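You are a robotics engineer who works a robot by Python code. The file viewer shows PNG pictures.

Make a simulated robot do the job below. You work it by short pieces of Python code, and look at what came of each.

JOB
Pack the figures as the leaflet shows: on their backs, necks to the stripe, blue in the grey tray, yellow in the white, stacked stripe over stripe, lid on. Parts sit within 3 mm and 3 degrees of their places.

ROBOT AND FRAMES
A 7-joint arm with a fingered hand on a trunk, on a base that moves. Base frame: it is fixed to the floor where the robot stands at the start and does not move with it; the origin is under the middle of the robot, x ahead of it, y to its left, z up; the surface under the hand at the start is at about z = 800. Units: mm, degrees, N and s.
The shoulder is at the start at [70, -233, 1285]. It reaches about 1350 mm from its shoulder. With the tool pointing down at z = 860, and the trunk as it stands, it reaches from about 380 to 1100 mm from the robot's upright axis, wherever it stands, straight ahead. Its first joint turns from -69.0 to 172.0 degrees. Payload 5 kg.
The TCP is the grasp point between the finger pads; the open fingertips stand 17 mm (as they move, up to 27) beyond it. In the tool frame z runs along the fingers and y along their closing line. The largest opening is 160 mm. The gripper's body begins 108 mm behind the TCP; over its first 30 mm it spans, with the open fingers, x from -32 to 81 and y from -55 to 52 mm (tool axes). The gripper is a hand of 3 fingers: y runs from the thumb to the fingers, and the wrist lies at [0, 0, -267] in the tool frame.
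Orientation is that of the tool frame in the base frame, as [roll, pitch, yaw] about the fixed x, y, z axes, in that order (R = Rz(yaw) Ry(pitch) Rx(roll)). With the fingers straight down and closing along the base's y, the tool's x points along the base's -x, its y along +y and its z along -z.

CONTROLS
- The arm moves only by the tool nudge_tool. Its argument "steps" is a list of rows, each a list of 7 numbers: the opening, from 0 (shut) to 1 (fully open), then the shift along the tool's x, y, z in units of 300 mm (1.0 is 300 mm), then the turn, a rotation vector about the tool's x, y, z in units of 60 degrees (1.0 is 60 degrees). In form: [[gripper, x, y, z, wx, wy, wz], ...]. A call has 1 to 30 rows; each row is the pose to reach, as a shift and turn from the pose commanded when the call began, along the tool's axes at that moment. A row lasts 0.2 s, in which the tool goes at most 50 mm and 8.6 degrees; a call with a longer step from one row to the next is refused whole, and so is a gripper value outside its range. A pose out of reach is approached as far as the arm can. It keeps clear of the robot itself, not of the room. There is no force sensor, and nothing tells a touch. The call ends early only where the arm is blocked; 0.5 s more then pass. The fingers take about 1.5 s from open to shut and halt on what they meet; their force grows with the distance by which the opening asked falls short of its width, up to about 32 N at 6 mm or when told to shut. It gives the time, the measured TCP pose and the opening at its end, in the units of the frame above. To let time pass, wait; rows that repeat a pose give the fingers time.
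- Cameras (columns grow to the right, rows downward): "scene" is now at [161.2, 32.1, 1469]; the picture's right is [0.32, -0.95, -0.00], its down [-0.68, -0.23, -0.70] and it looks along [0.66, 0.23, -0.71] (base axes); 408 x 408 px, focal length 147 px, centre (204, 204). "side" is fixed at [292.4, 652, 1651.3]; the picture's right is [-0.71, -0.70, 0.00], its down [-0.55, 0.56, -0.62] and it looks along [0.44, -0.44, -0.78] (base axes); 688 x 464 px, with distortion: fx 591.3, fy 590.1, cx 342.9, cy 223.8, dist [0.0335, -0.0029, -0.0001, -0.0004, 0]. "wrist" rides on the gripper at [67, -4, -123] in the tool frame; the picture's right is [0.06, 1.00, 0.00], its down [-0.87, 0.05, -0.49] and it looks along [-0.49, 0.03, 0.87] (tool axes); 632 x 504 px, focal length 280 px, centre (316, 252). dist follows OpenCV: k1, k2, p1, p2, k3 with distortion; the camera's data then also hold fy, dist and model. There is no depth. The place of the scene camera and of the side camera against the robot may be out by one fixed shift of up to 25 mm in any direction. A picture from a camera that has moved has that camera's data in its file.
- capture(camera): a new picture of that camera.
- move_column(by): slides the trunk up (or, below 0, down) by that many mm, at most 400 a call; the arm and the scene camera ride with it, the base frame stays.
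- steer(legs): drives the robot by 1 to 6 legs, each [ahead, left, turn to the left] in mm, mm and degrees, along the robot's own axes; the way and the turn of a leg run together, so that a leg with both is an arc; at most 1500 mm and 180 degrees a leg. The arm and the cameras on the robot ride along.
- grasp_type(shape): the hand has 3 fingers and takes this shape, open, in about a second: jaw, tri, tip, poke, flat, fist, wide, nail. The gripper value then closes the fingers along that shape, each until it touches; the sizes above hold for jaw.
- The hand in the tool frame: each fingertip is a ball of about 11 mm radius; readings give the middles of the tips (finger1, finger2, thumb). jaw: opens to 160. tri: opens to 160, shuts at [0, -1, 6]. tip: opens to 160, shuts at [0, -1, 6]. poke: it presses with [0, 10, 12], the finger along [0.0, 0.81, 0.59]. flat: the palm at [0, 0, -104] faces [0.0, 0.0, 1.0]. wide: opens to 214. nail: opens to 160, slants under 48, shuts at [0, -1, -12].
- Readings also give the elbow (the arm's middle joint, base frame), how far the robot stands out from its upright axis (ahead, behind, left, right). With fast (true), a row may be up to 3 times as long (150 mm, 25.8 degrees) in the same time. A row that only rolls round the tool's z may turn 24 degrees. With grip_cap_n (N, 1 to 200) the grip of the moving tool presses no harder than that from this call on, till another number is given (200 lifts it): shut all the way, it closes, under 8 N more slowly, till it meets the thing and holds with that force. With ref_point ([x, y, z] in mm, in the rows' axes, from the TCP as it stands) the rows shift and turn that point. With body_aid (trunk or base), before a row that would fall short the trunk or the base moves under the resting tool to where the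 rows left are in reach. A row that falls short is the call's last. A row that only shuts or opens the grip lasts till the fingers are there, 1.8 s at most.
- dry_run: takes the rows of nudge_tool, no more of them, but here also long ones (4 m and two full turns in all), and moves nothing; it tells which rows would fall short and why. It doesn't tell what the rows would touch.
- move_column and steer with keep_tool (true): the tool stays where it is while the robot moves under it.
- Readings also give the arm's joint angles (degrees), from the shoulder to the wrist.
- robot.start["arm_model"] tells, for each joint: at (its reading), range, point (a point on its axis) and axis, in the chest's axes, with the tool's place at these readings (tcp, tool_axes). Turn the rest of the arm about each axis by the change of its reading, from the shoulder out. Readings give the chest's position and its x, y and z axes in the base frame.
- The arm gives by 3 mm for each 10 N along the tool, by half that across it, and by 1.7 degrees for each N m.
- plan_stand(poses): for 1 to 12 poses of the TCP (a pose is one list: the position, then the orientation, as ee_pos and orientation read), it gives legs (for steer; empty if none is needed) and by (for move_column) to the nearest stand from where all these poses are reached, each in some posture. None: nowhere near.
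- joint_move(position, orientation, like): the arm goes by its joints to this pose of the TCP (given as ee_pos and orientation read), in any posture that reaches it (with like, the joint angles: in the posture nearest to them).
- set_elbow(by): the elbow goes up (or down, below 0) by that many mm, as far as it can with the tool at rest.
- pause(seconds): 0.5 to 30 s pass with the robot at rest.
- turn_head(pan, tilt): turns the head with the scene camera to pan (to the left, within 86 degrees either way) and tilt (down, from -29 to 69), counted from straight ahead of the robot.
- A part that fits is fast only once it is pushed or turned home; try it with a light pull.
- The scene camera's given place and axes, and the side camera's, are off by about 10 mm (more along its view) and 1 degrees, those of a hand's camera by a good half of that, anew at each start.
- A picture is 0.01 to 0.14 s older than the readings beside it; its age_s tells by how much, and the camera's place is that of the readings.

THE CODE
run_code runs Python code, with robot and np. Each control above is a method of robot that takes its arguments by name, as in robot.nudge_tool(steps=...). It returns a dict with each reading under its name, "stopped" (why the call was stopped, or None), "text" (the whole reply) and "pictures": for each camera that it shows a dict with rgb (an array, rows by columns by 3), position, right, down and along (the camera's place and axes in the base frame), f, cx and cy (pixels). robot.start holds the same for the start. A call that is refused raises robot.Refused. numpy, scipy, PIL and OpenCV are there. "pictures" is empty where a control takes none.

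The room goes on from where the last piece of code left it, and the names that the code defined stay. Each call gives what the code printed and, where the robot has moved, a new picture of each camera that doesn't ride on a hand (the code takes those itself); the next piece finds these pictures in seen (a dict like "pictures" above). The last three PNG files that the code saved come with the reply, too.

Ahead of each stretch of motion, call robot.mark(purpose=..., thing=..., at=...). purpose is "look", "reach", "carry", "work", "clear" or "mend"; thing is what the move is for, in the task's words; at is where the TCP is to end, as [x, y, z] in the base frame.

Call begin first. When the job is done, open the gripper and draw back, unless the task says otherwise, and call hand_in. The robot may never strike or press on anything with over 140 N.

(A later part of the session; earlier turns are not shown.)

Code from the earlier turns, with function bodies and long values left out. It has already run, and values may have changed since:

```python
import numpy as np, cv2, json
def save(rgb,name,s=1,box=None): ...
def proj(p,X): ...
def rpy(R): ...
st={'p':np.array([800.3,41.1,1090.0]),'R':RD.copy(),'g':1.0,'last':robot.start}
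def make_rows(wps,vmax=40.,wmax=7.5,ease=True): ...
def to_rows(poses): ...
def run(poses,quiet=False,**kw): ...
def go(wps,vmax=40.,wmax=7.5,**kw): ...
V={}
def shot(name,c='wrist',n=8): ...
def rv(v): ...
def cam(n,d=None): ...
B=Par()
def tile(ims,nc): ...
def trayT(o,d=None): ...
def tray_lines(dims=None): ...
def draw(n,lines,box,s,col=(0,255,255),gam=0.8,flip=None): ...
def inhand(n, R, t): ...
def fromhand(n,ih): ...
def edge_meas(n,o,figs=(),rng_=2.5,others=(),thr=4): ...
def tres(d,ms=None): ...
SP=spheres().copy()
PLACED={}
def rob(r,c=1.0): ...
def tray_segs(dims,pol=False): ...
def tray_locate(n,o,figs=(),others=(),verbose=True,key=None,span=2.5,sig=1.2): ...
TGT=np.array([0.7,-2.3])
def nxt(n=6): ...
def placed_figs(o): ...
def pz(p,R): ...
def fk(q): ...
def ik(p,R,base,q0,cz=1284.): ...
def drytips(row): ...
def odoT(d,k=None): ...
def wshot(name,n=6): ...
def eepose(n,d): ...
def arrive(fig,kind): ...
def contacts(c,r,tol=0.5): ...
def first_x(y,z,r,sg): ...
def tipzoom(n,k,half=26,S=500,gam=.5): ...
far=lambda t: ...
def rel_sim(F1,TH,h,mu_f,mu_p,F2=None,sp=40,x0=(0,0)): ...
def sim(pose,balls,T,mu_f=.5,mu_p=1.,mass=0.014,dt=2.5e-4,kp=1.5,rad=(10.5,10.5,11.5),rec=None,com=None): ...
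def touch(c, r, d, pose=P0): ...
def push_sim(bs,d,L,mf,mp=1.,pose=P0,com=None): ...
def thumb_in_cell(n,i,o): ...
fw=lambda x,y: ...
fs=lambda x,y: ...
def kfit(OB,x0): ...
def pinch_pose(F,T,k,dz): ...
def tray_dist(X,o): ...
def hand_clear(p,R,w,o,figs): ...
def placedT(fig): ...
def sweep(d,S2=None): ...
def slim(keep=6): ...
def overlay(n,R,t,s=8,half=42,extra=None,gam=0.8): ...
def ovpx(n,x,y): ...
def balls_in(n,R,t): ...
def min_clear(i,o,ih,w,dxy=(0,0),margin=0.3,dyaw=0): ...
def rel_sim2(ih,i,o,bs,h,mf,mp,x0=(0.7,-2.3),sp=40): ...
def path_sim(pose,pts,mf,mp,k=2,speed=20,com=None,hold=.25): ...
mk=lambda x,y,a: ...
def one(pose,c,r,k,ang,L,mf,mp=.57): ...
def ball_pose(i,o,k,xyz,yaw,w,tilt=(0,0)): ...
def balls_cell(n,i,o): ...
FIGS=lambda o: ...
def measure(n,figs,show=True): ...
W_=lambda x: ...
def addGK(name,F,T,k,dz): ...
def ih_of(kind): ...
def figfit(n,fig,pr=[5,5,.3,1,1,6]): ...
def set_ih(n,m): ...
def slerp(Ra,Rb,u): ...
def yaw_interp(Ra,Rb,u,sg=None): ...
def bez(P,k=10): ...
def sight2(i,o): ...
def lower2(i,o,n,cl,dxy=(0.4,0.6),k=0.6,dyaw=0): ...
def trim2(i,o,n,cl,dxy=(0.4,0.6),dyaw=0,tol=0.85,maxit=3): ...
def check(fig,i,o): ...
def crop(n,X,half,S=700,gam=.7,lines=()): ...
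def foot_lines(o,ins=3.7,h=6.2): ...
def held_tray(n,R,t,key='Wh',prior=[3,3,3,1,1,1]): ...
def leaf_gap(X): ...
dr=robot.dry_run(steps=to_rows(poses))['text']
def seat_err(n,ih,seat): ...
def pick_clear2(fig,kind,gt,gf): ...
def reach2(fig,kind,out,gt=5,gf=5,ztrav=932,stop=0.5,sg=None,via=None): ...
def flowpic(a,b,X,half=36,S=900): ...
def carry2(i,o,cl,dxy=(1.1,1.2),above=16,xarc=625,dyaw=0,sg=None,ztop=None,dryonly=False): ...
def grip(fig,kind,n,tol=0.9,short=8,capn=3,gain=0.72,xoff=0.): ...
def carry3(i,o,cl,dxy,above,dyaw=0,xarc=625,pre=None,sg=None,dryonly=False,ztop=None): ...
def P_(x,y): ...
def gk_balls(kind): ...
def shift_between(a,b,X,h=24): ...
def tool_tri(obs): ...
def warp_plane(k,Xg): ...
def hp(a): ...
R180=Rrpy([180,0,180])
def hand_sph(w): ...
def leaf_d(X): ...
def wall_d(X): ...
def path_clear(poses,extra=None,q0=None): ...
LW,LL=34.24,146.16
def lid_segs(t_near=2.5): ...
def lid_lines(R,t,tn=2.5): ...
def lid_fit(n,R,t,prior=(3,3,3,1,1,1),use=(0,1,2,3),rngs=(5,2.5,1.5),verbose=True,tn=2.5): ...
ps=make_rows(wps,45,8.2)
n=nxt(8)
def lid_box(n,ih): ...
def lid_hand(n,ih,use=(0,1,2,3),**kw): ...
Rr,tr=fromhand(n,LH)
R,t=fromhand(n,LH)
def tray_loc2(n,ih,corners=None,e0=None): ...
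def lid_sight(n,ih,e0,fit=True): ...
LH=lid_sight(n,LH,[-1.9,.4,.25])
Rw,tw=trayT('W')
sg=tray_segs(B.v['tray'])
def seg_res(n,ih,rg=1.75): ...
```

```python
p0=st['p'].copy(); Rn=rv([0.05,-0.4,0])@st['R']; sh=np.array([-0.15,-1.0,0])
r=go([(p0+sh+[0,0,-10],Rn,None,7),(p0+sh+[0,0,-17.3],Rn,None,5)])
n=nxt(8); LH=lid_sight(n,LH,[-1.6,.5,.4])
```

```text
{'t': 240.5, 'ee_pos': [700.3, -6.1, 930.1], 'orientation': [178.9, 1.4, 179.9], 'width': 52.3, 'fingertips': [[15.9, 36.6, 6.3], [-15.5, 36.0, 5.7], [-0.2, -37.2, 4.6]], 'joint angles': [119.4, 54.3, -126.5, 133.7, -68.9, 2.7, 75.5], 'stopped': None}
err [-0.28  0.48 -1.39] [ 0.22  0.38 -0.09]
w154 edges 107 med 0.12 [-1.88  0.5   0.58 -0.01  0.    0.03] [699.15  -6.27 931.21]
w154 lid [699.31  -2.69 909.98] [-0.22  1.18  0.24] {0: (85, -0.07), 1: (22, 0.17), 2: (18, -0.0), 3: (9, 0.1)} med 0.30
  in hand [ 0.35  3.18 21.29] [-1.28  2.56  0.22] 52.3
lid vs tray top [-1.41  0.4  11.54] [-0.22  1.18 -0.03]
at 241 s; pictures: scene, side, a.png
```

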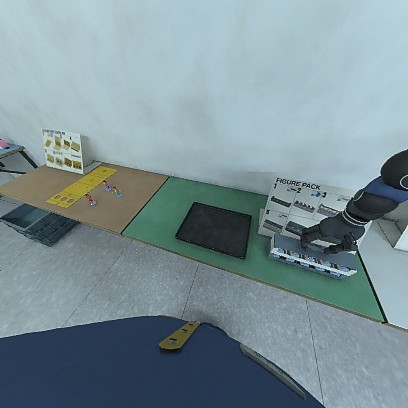

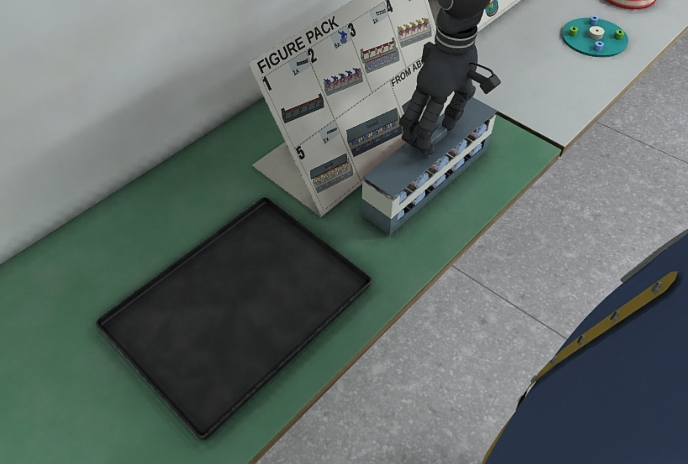

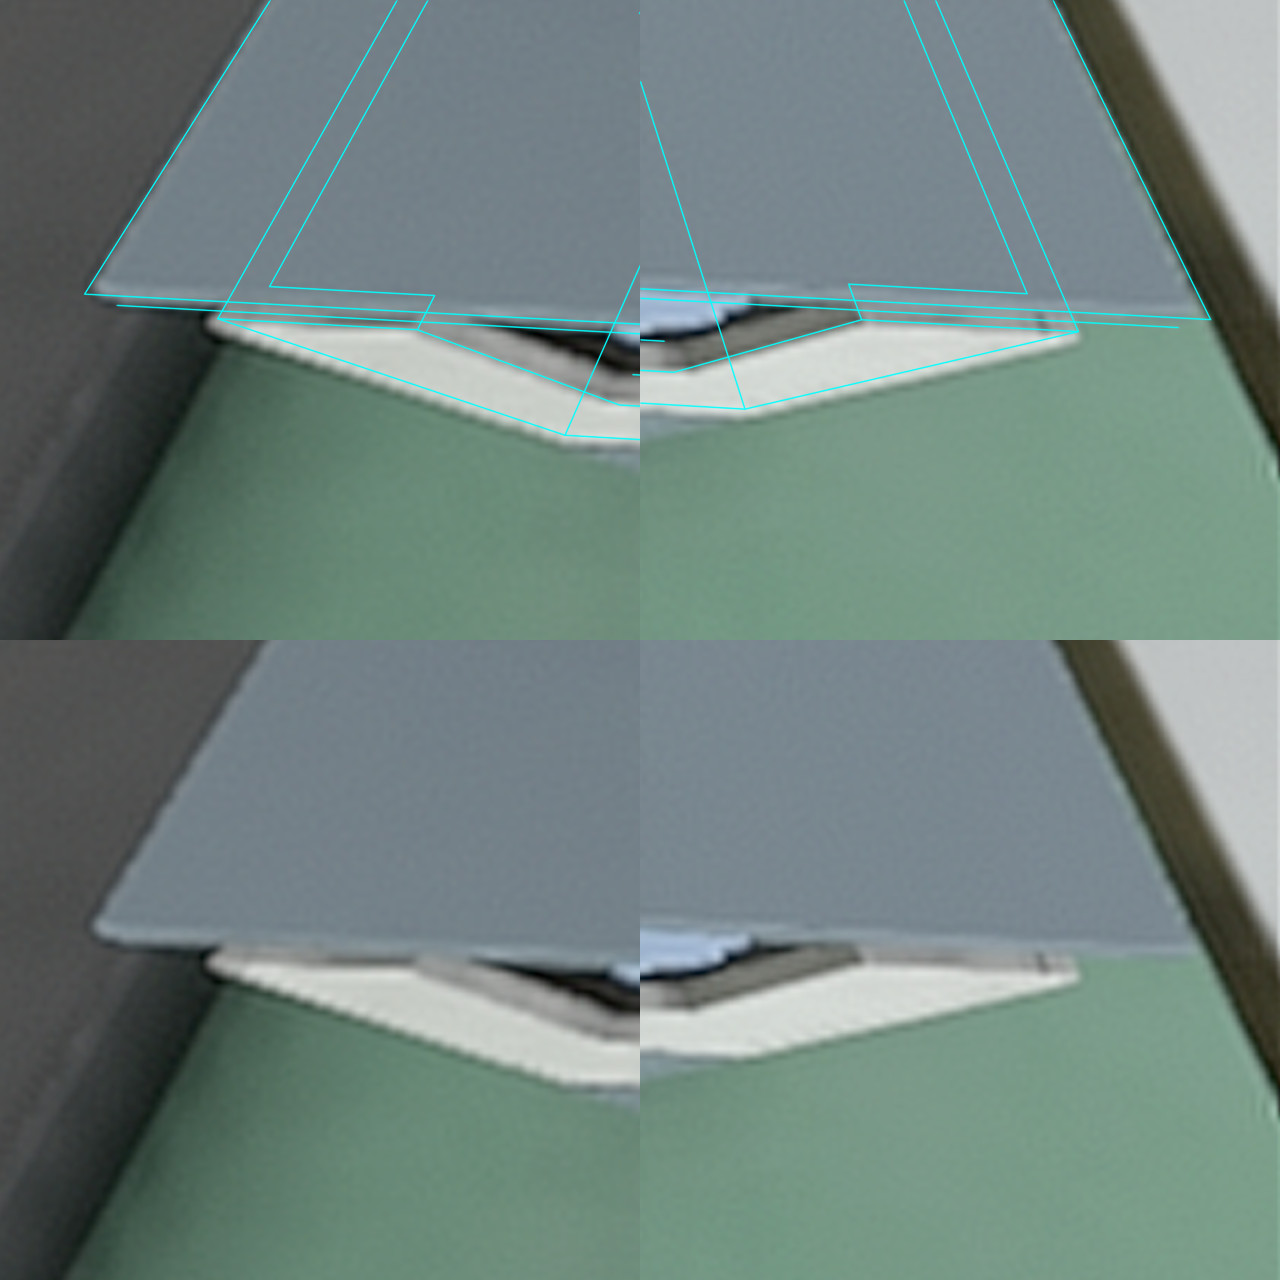

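```python
p0=st['p'].copy(); Rn=rv([0.1,-0.3,0])@st['R']
r=run([(p0+[0.9,0,-1.2],Rn,st['g']),(p0+[0.9,0,-3.7],Rn,st['g']),(p0+[0.9,0,-6.3],Rn,st['g'])])
n=nxt(8); LH=lid_sight(n,LH,[-1.6,.5,.5])
```

```text
{'t': 241.6, 'ee_pos': [701.9, -7.2, 923.9], 'orientation': [178.7, 1.7, 179.9], 'width': 52.3, 'fingertips': [[15.9, 36.6, 6.3], [-15.5, 36.0, 5.7], [-0.1, -36.7, 4.3]], 'joint angles': [118.8, 54.5, -126.6, 133.7, -68.4, 1.7, 75.2], 'stopped': None}
err [ 0.42 -0.62 -1.29] [ 0.31  0.38 -0.08]
w155 edges 105 med 0.13 [-2.13  0.5   0.63  0.    0.   -0.01] [699.44  -6.72 925.55]
w155 lid [699.8   -3.06 904.14] [0.07 0.4  0.24] {0: (91, 0.03), 1: (22, 0.12), 2: (18, -0.02), 3: (9, 0.07)} med 0.34
  in hand [ 0.3   3.18 21.49] [-1.2   2.17  0.26] 52.3
lid vs tray top [-0.92  0.04  5.7 ] [ 0.07  0.4  -0.02]
at 242 s; pictures: scene, side, a.png
```

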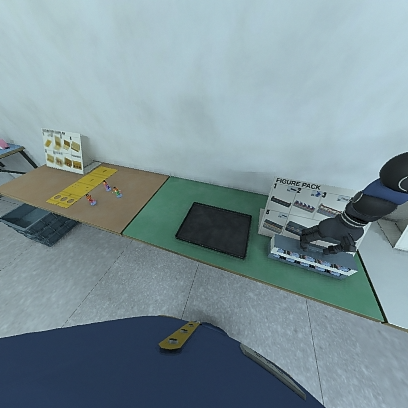

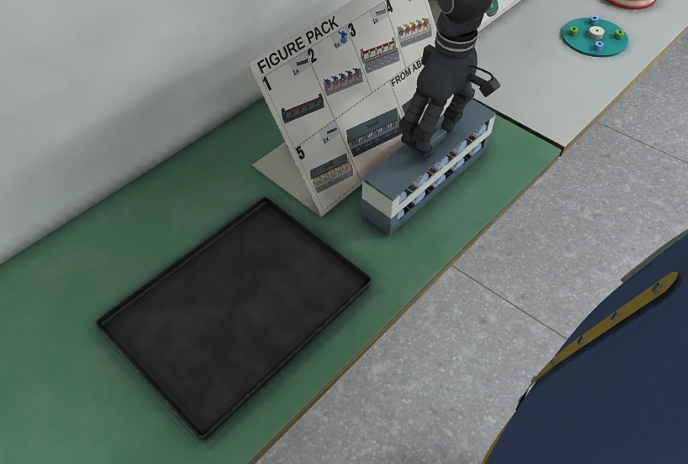

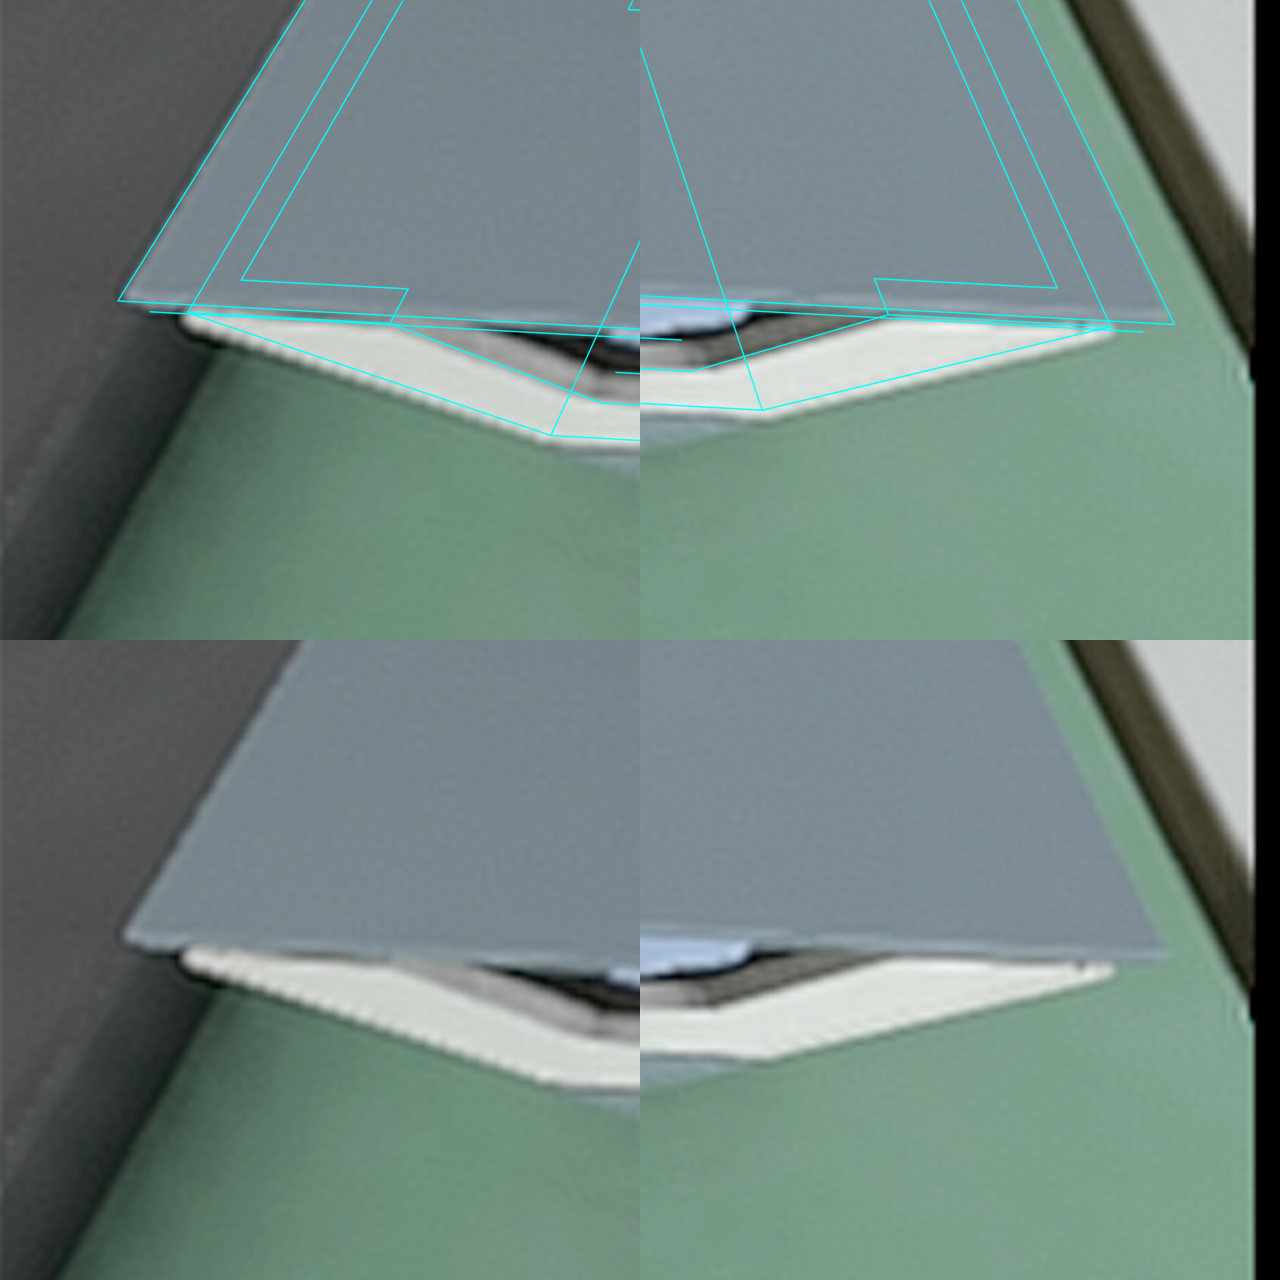

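```python
robot.mark(purpose='work',thing='lid',at=(st['p']+[0,0,-3.5]).round(1).tolist())
p0=st['p'].copy(); Rn=st['R'].copy()
r=run([(p0+[0.2,0,-1.8],Rn,st['g']),(p0+[0.2,0,-3.5],Rn,st['g']),(p0+[0.2,0,-5.0],Rn,st['g'])])
n=nxt(8); LH2=lid_sight(n,LH,[-1.6,.5,.5])
shot('s10','side',10); Rw,tw=trayT('W')
save(np.hstack([crop('s10',tw+Rw@[0,s*135,30],62,760,.7) for s in(1,-1)]),'b.png')
```

```text
{'t': 242.3, 'ee_pos': [702.2, -7.3, 920.6], 'orientation': [178.7, 1.7, 179.9], 'width': 52.3, 'fingertips': [[15.9, 36.6, 6.3], [-15.5, 36.0, 5.7], [0.1, -36.9, 3.9]], 'joint angles': [118.4, 54.5, -126.6, 133.6, -68.3, 1.4, 75.2], 'stopped': None}
err [ 0.52 -0.72  0.41] [ 0.31  0.38 -0.08]
w156 edges 105 med 0.14 [-2.21  0.5   0.62 -0.    0.    0.  ] [699.81  -6.72 921.89]
w156 lid [700.16  -3.06 901.  ] [-0.11  0.59  0.25] {0: (93, -0.07), 1: (22, 0.14), 2: (18, -0.17), 3: (9, 0.03)} med 0.37
  in hand [ 0.3   3.18 20.97] [-1.38  2.35  0.27] 52.3
lid vs tray top [-0.56  0.03  2.55] [-0.11  0.59 -0.02]
at 242 s; pictures: scene, side, a.png, b.png
```

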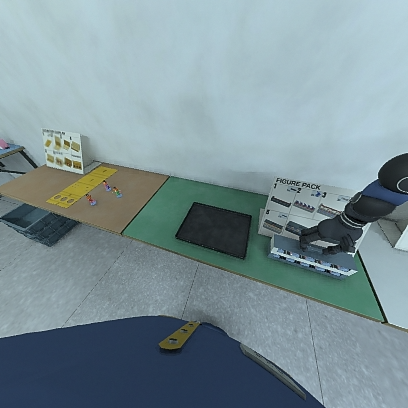

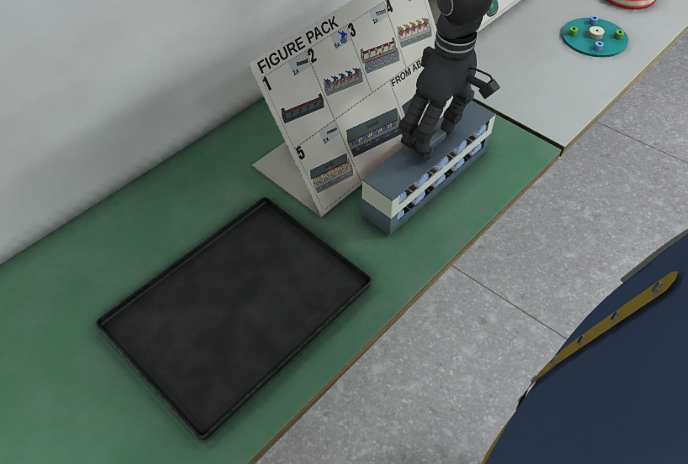

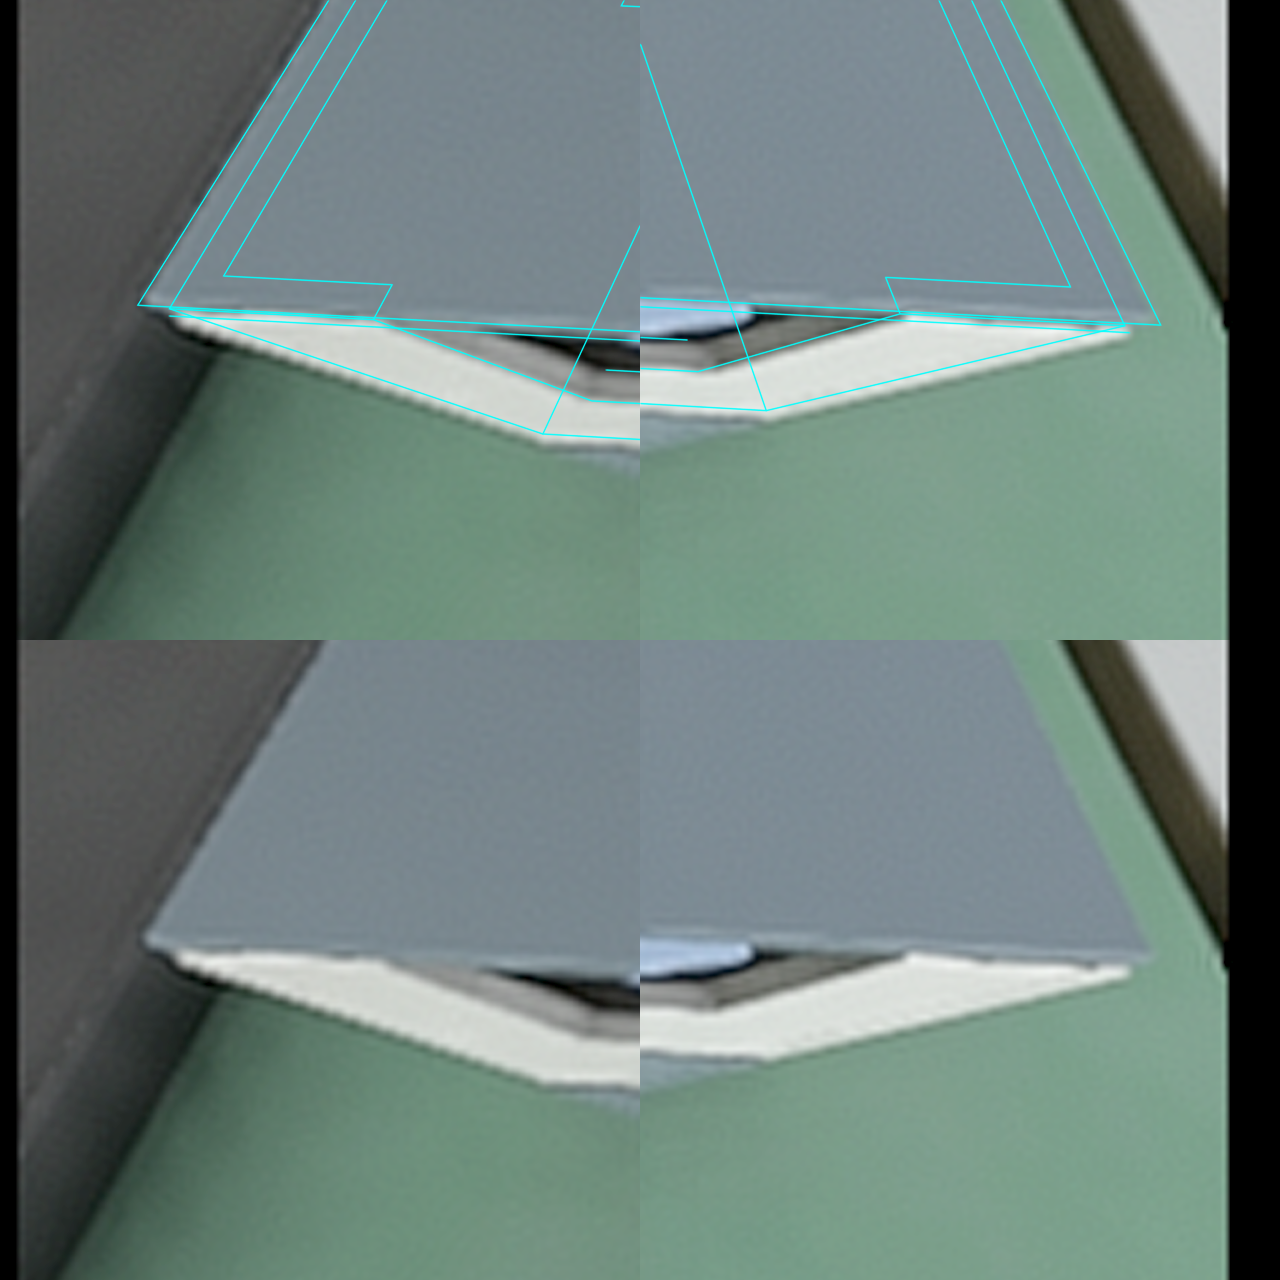

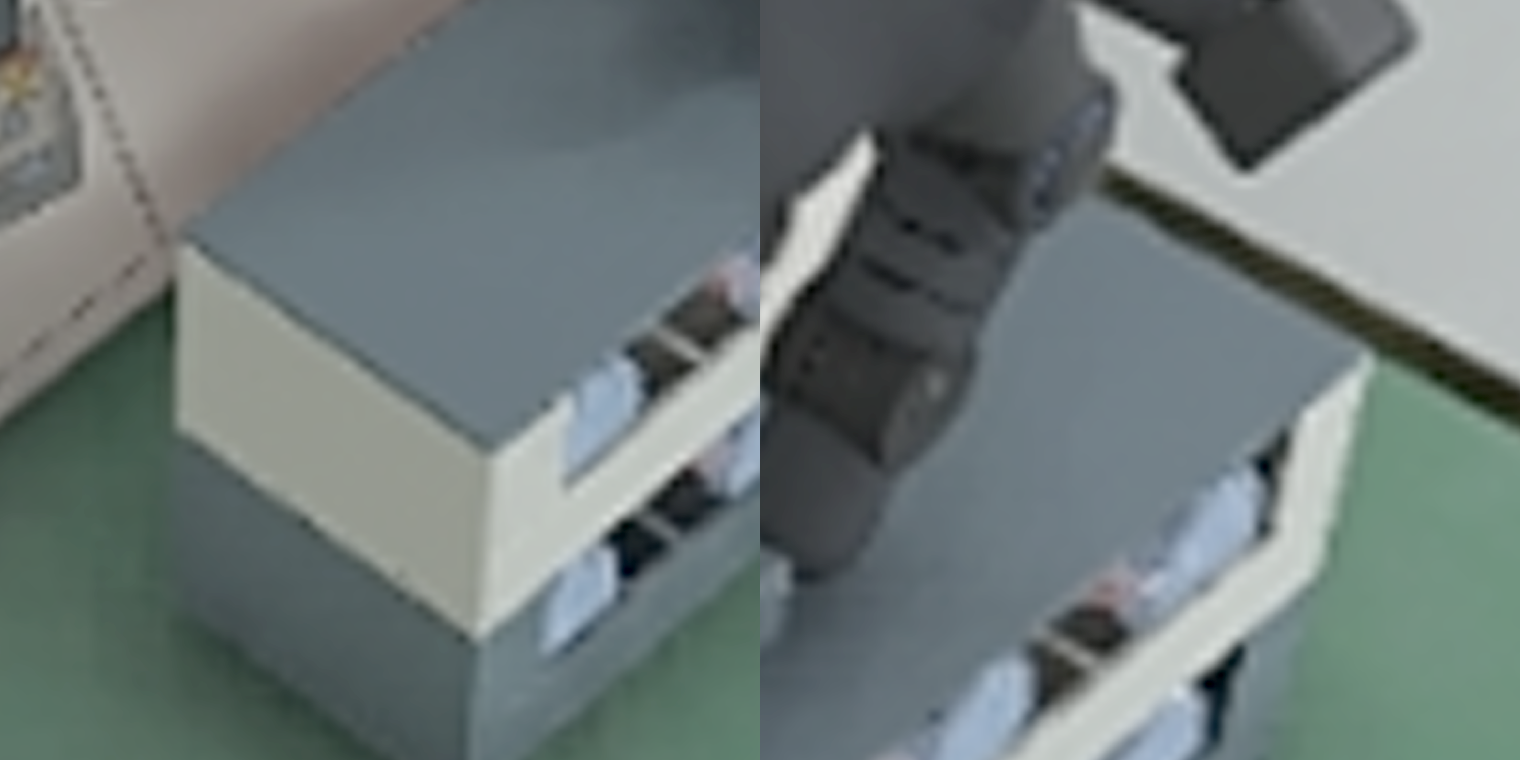

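```python
p0=st['p'].copy(); Rn=st['R'].copy()
pe=np.array([590,-5,1000.]); Re_=rv([0,-10,0])@R180
robot.mark(purpose='clear',thing='lid',at=pe.tolist())
r=run([(p0+[0,0,1.7],Rn,st['g']),(p0+[0,0,1.7],Rn,72/160)],quiet=True); print(r['width'],r['fingertips'])
assert r['width']>66
p1=st['p'].copy()
wps=[(p1+[0,0,10],None,None,10),(p1+[-3,0,38],None,90/160,24)]+[(q,yaw_interp(Rn,Re_,u,None),(90+70*u)/160,36) for q,u in bez([p1+[-3,0,38],p1+[-10,0,75],pe+[45,0,3],pe],8)]
ps=make_rows(wps,40,7); dr=robot.dry_run(steps=to_rows(ps))['text']; print(dr); assert dr.startswith('every row')
r=run(ps,grip_cap_n=200)
n=nxt(10); save(cv2.resize(V[n]['sh'],None,fx=2,fy=2,interpolation=cv2.INTER_CUBIC),'a.png')
```

```text
71.4 [[15.1, 47.5, 5.9], [-14.0, 47.3, 5.9], [-0.1, -48.3, 5.5]]
would fall short: row 5, 6, 7 (row 5: joint 4 at its end (1 is at the shoulder); short by 10.0 mm and 1.0 degrees; the last pose is in reach with the trunk moved by 250.0 mm; with body_aid the robot looks for a place from which the rows are in reach)
fingertips at the last pose, as now bent (base frame): [[576.0, 41.0, 991.0], [606.0, 41.0, 996.0], [591.0, -54.0, 994.0]]
Traceback (most recent call last):
  File "code254", line 8, in <module>
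    ps=make_rows(wps,40,7); dr=robot.dry_run(steps=to_rows(ps))['text']; print(dr); assert dr.startswith('every row')
                                                                                           ~~~~~~~~~~~~~^^^^^^^^^^^^^
AssertionError
at 244 s; pictures: scene, side
```

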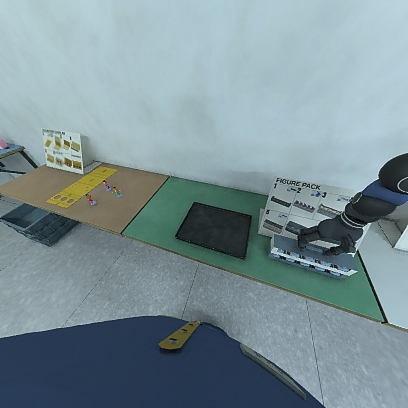

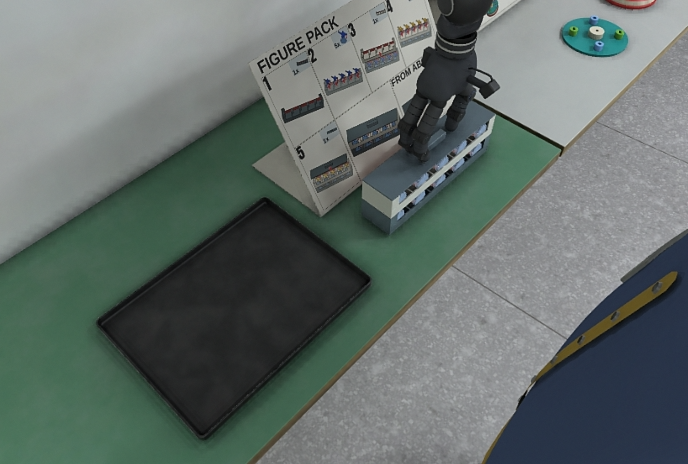

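```python
p1=st['p'].copy(); good=None
for pe,ln in (([610,-5,1020.],0),([630,-5,1025.],0),([610,-5,1020.],5),([650,-5,1030.],0),([670,-5,1040.],0)):
    pe=np.array(pe); Re_=rv([0,ln,0])@R180
    wps=[(p1+[0,0,10],None,None,10),(p1+[-2,0,38],None,90/160,24)]+[(q,yaw_interp(Rn,Re_,u,None),(90+70*u)/160,30) for q,u in bez([p1+[-2,0,38],p1+[-8,0,75],pe+[25,0,-5],pe],8)]
    ps=make_rows(wps,40,7); dr=robot.dry_run(steps=to_rows(ps))['text'].split('\n')[0]; print(pe,ln,dr[:110])
    if dr.startswith('every') and good is None: good=(pe,ps)
print(good[0])
```

```text
[ 610.   -5. 1020.] 0 would fall short: row 7 (row 7: joint 3, 4 at its end (1 is at the shoulder); short by 8.0 mm and 0.0 degrees;
[ 630.   -5. 1025.] 0 every row is in reach
[ 610.   -5. 1020.] 5 every row is in reach
[ 650.   -5. 1030.] 0 every row is in reach
[ 670.   -5. 1040.] 0 every row is in reach
[ 630.   -5. 1025.]
at 244 s; pictures: scene, side
```

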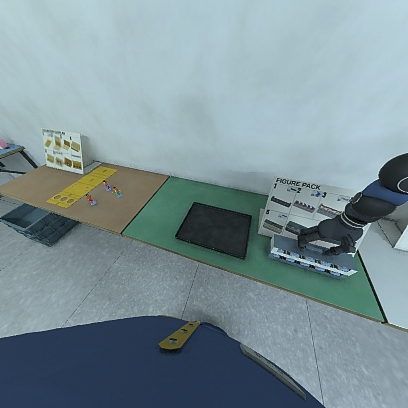

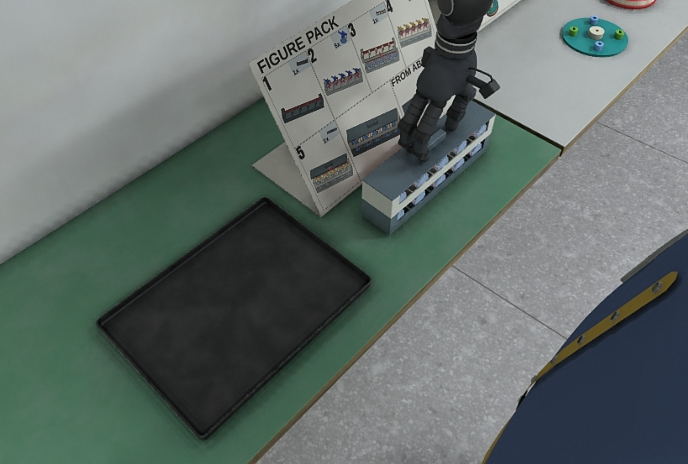

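```python
pe,ps=good
robot.mark(purpose='clear',thing='lid',at=pe.tolist())
r=run(ps)
n=nxt(10); save(cv2.resize(V[n]['sh'],None,fx=2,fy=2,interpolation=cv2.INTER_CUBIC),'a.png')
Rw,tw=trayT('W'); save(crop(n,tw+[-20,0,15],165,1500,.8)[450:1050],'b.png')
```

```text
{'t': 245.5, 'ee_pos': [630.7, -7.3, 1024.9], 'orientation': [-179.9, 0.3, 179.9], 'width': 158.4, 'fingertips': [[15.5, 87.0, 6.8], [-15.0, 87.3, 6.6], [0.8, -92.6, 4.2]], 'joint angles': [129.9, 56.9, -122.1, 143.2, -75.1, 13.7, 83.0], 'stopped': None}
err [ 0.7 -2.3 -0.1] [-0.1 -0.3 -0.1]
at 245 s; pictures: scene, side, a.png, b.png
```

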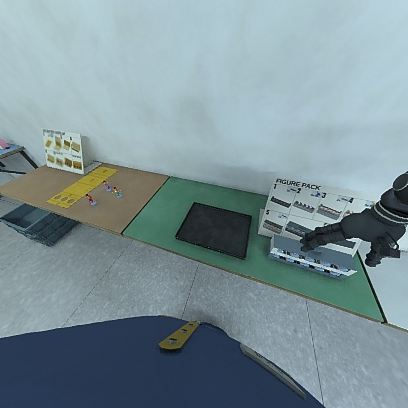

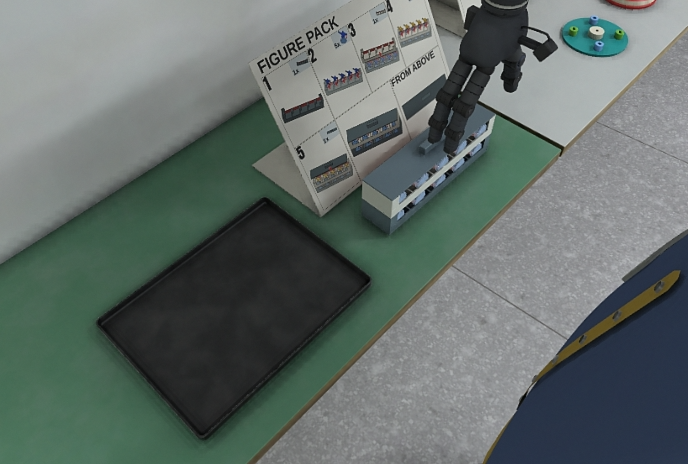

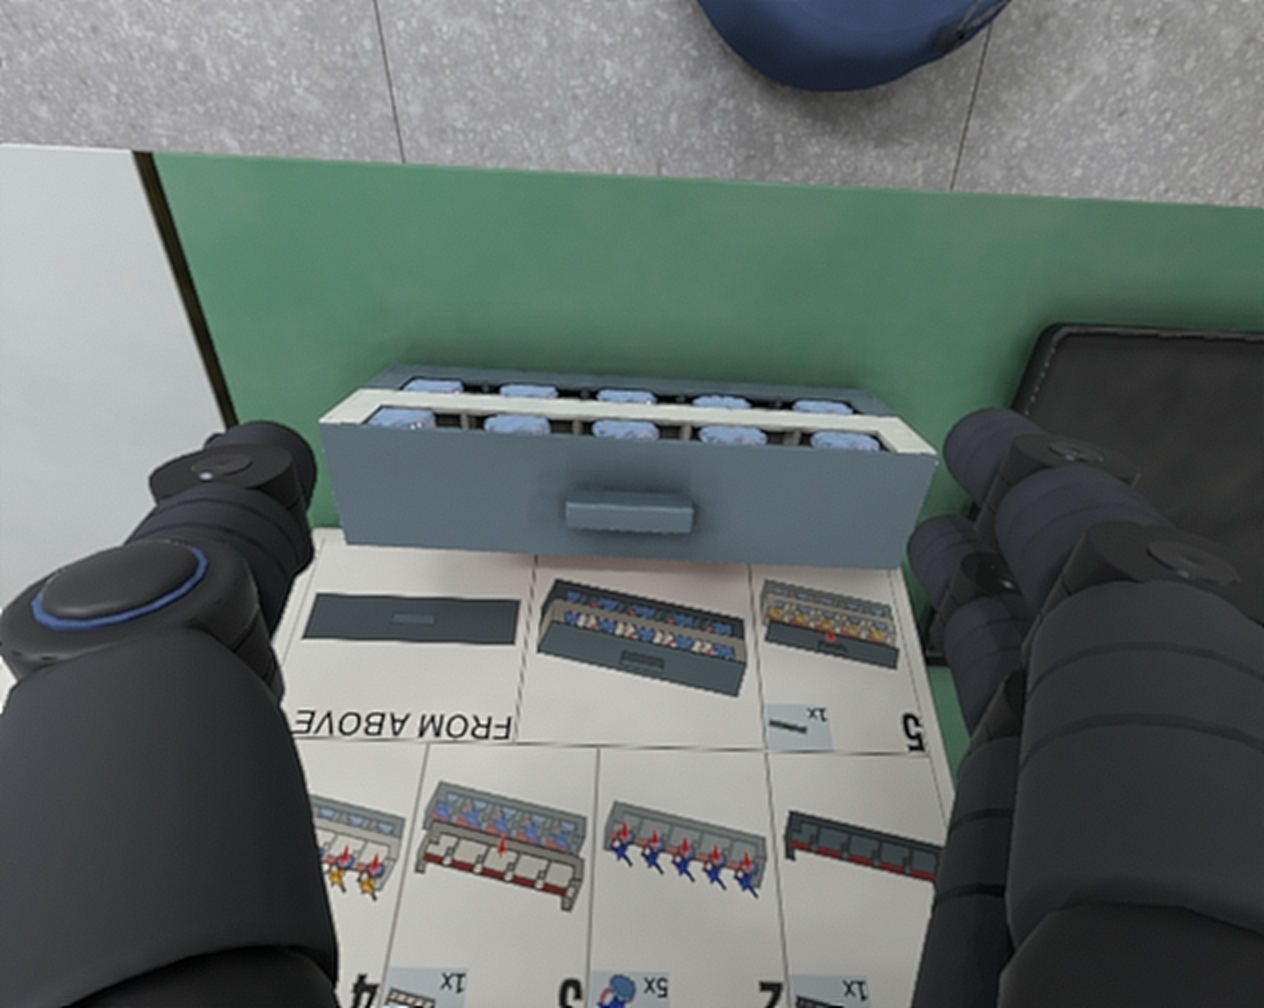

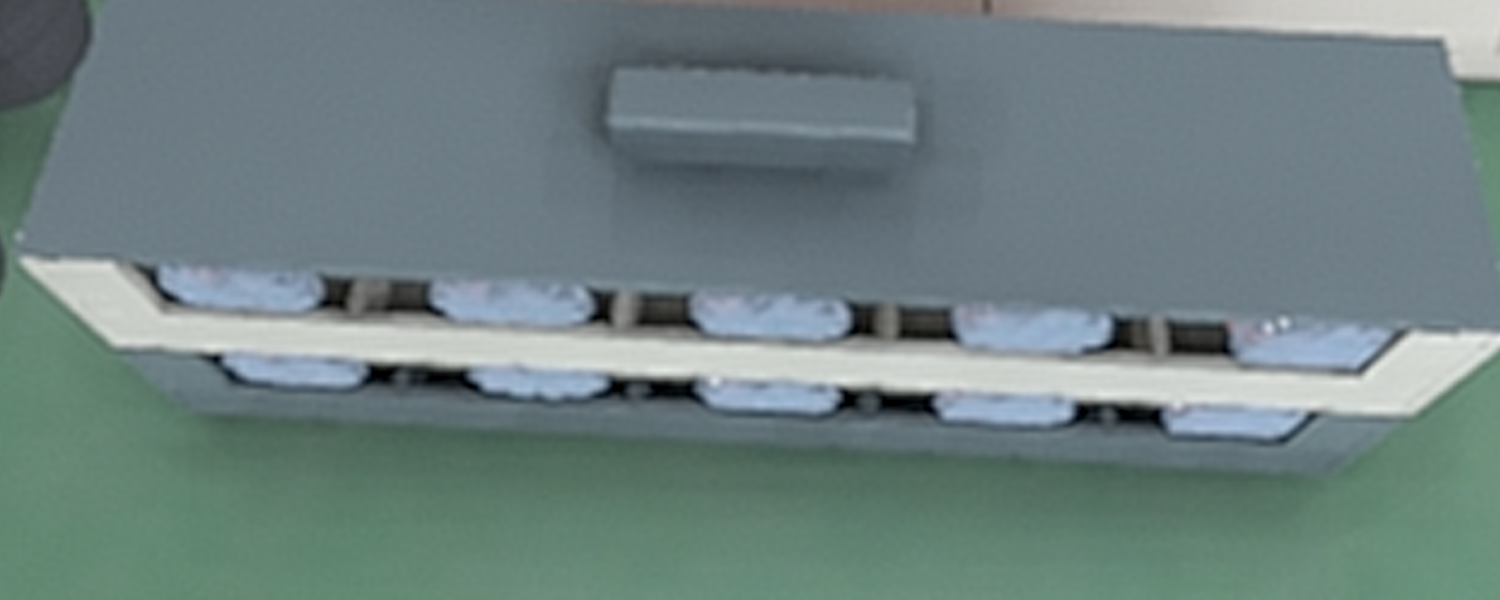

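```python
Rw,tw=trayT('W'); Rg_,tg_=trayT('G')
Rl,tl_=lid_fit(n,Rw,tw+[1.5,0,48.4],prior=(3,3,1,.3,.3,1),use=(0,1,2,3)); sh=tl_-(tw+[0,0,48.4]); print('lid minus expected (incl. camera offset)',sh,rpy(Rw.T@Rl))
B.v['e_'+n][:3]=-sh
c=cam(n); S=2000; im=crop(n,tw+[-20,0,15],165,S,.8); uv0,sg_,h,_=V[n]['ov']
def topx(X): return (proj(c,X)-uv0)*sg_/h*(S-1)/2+(S-1)/2
disc=SP[SP[:,0]<-24]
for f in PLACED:
    R,t=placedT(f); X=disc[:,:3]@R.T+t; q=topx(X); rr=disc[:,3]*c['f']/((X-c['position'])@c['along'])/h*(S-1)/2; mk_=np.zeros(im.shape[:2],np.uint8)
    for a,b in zip(q,rr): cv2.circle(mk_,tuple(np.round(a).astype(int)),int(round(b)),255,-1)
    cs,_=cv2.findContours(mk_,cv2.RETR_EXTERNAL,cv2.CHAIN_APPROX_NONE); cv2.drawContours(im,cs,-1,(255,60,0) if f[0]=='Y' else (255,255,0),1)
for o in 'WG':
    R,t=trayT(o); 
    for ln in ([[-LW,LL,46],[-LW,LL,0],[-LW,-LL,0],[-LW,-LL,46]],): cv2.polylines(im,[np.round(topx(np.array(ln,float)@R.T+t)).astype(np.int32)],False,(0,255,255),1)
save(np.vstack([im[880:1240,:1000],im[900:1260,1000:]]).repeat(1,0),'a.png')
shot('s11','side',12)
save(np.hstack([crop(k,tw+[-30,0,0],150,800,.7) for k in('s7','s11')]),'b.png')
for f,v in PLACED.items(): print(f,v[0],v[1],np.round(v[2][:2]-TGT,1),round(float(np.linalg.norm(v[2][:2]-TGT)),1),round(float(v[3]),1))
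```

```text
w157 lid [701.9   -4.36 900.92] [0.01 0.18 0.28] {0: (94, -0.02), 1: (95, 0.06), 2: (20, -0.04), 3: (8, 0.09)} med 0.16
lid minus expected (incl. camera offset) [ 1.19 -1.27 -0.05] [0.01 0.18 0.01]
B3 G 4 [-0.7  1. ] 1.2 0.5
B4 G 0 [-0.4  1.2] 1.2 -0.3
B1 G 1 [ 0.5 -0.7] 0.9 1.4
B5 G 2 [-1.6 -0.7] 1.8 -0.8
B2 G 3 [-1.2 -0.8] 1.4 -0.1
Y3 W 4 [ 0.3 -1. ] 1.1 -0.2
Y1 W 2 [ 0.1 -0.2] 0.2 -1.0
Y5 W 3 [0.9 1.5] 1.7 0.5
Y2 W 1 [ 0.3 -1.1] 1.1 -0.7
Y4 W 0 [0.6 1.1] 1.3 -1.0
at 245 s; pictures: a.png, b.png
```

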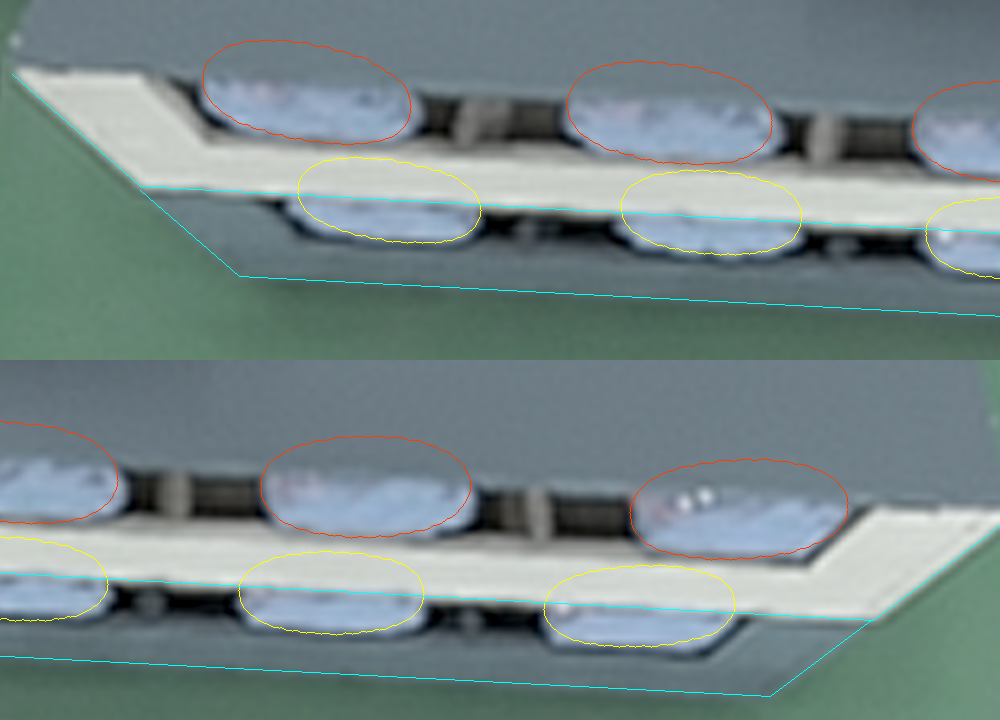

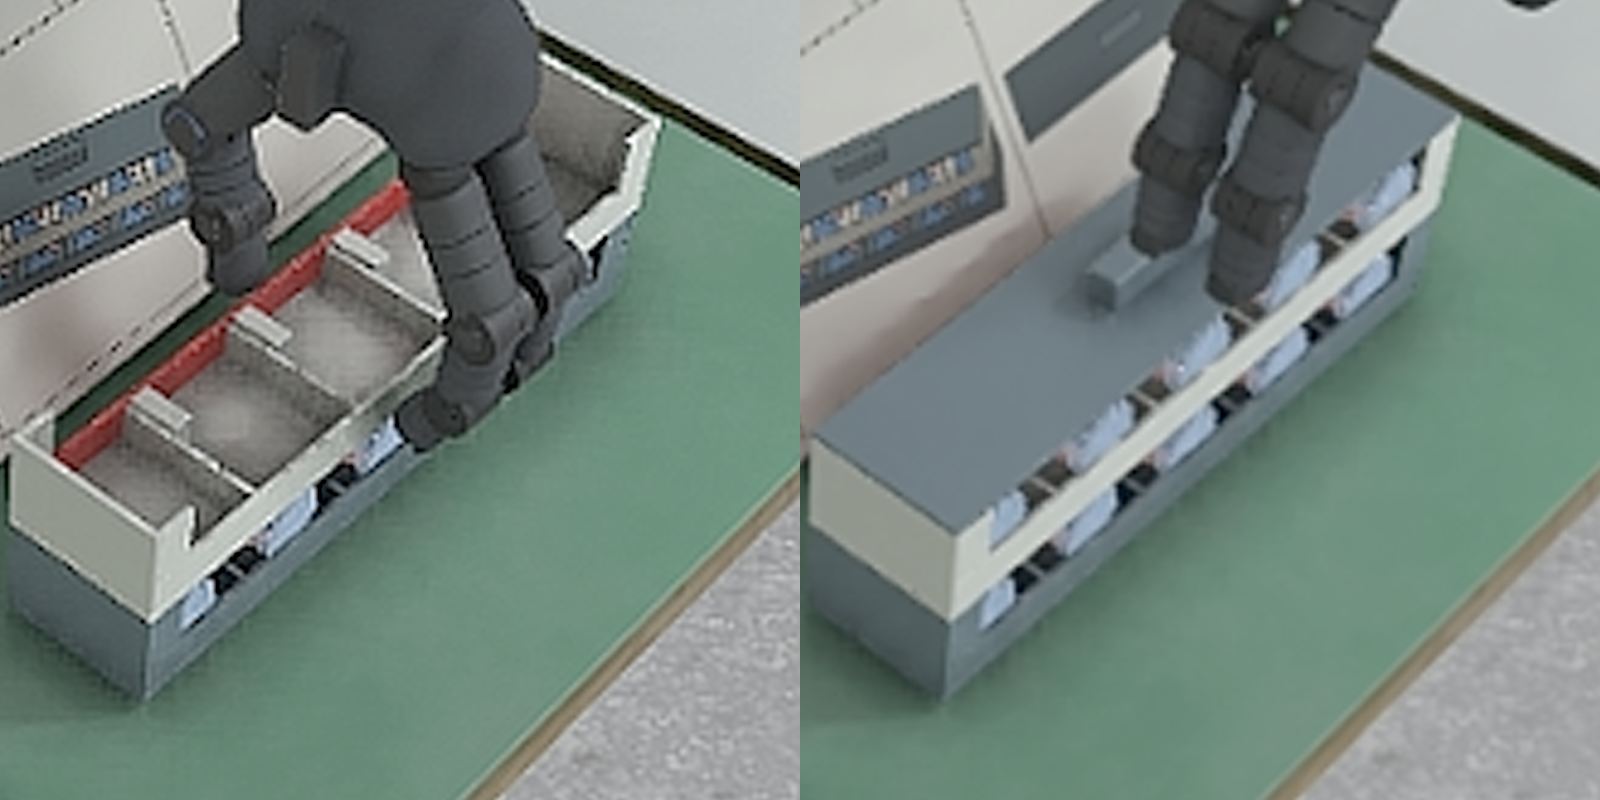

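Request:
hand_in()

```text
Handed in.
```

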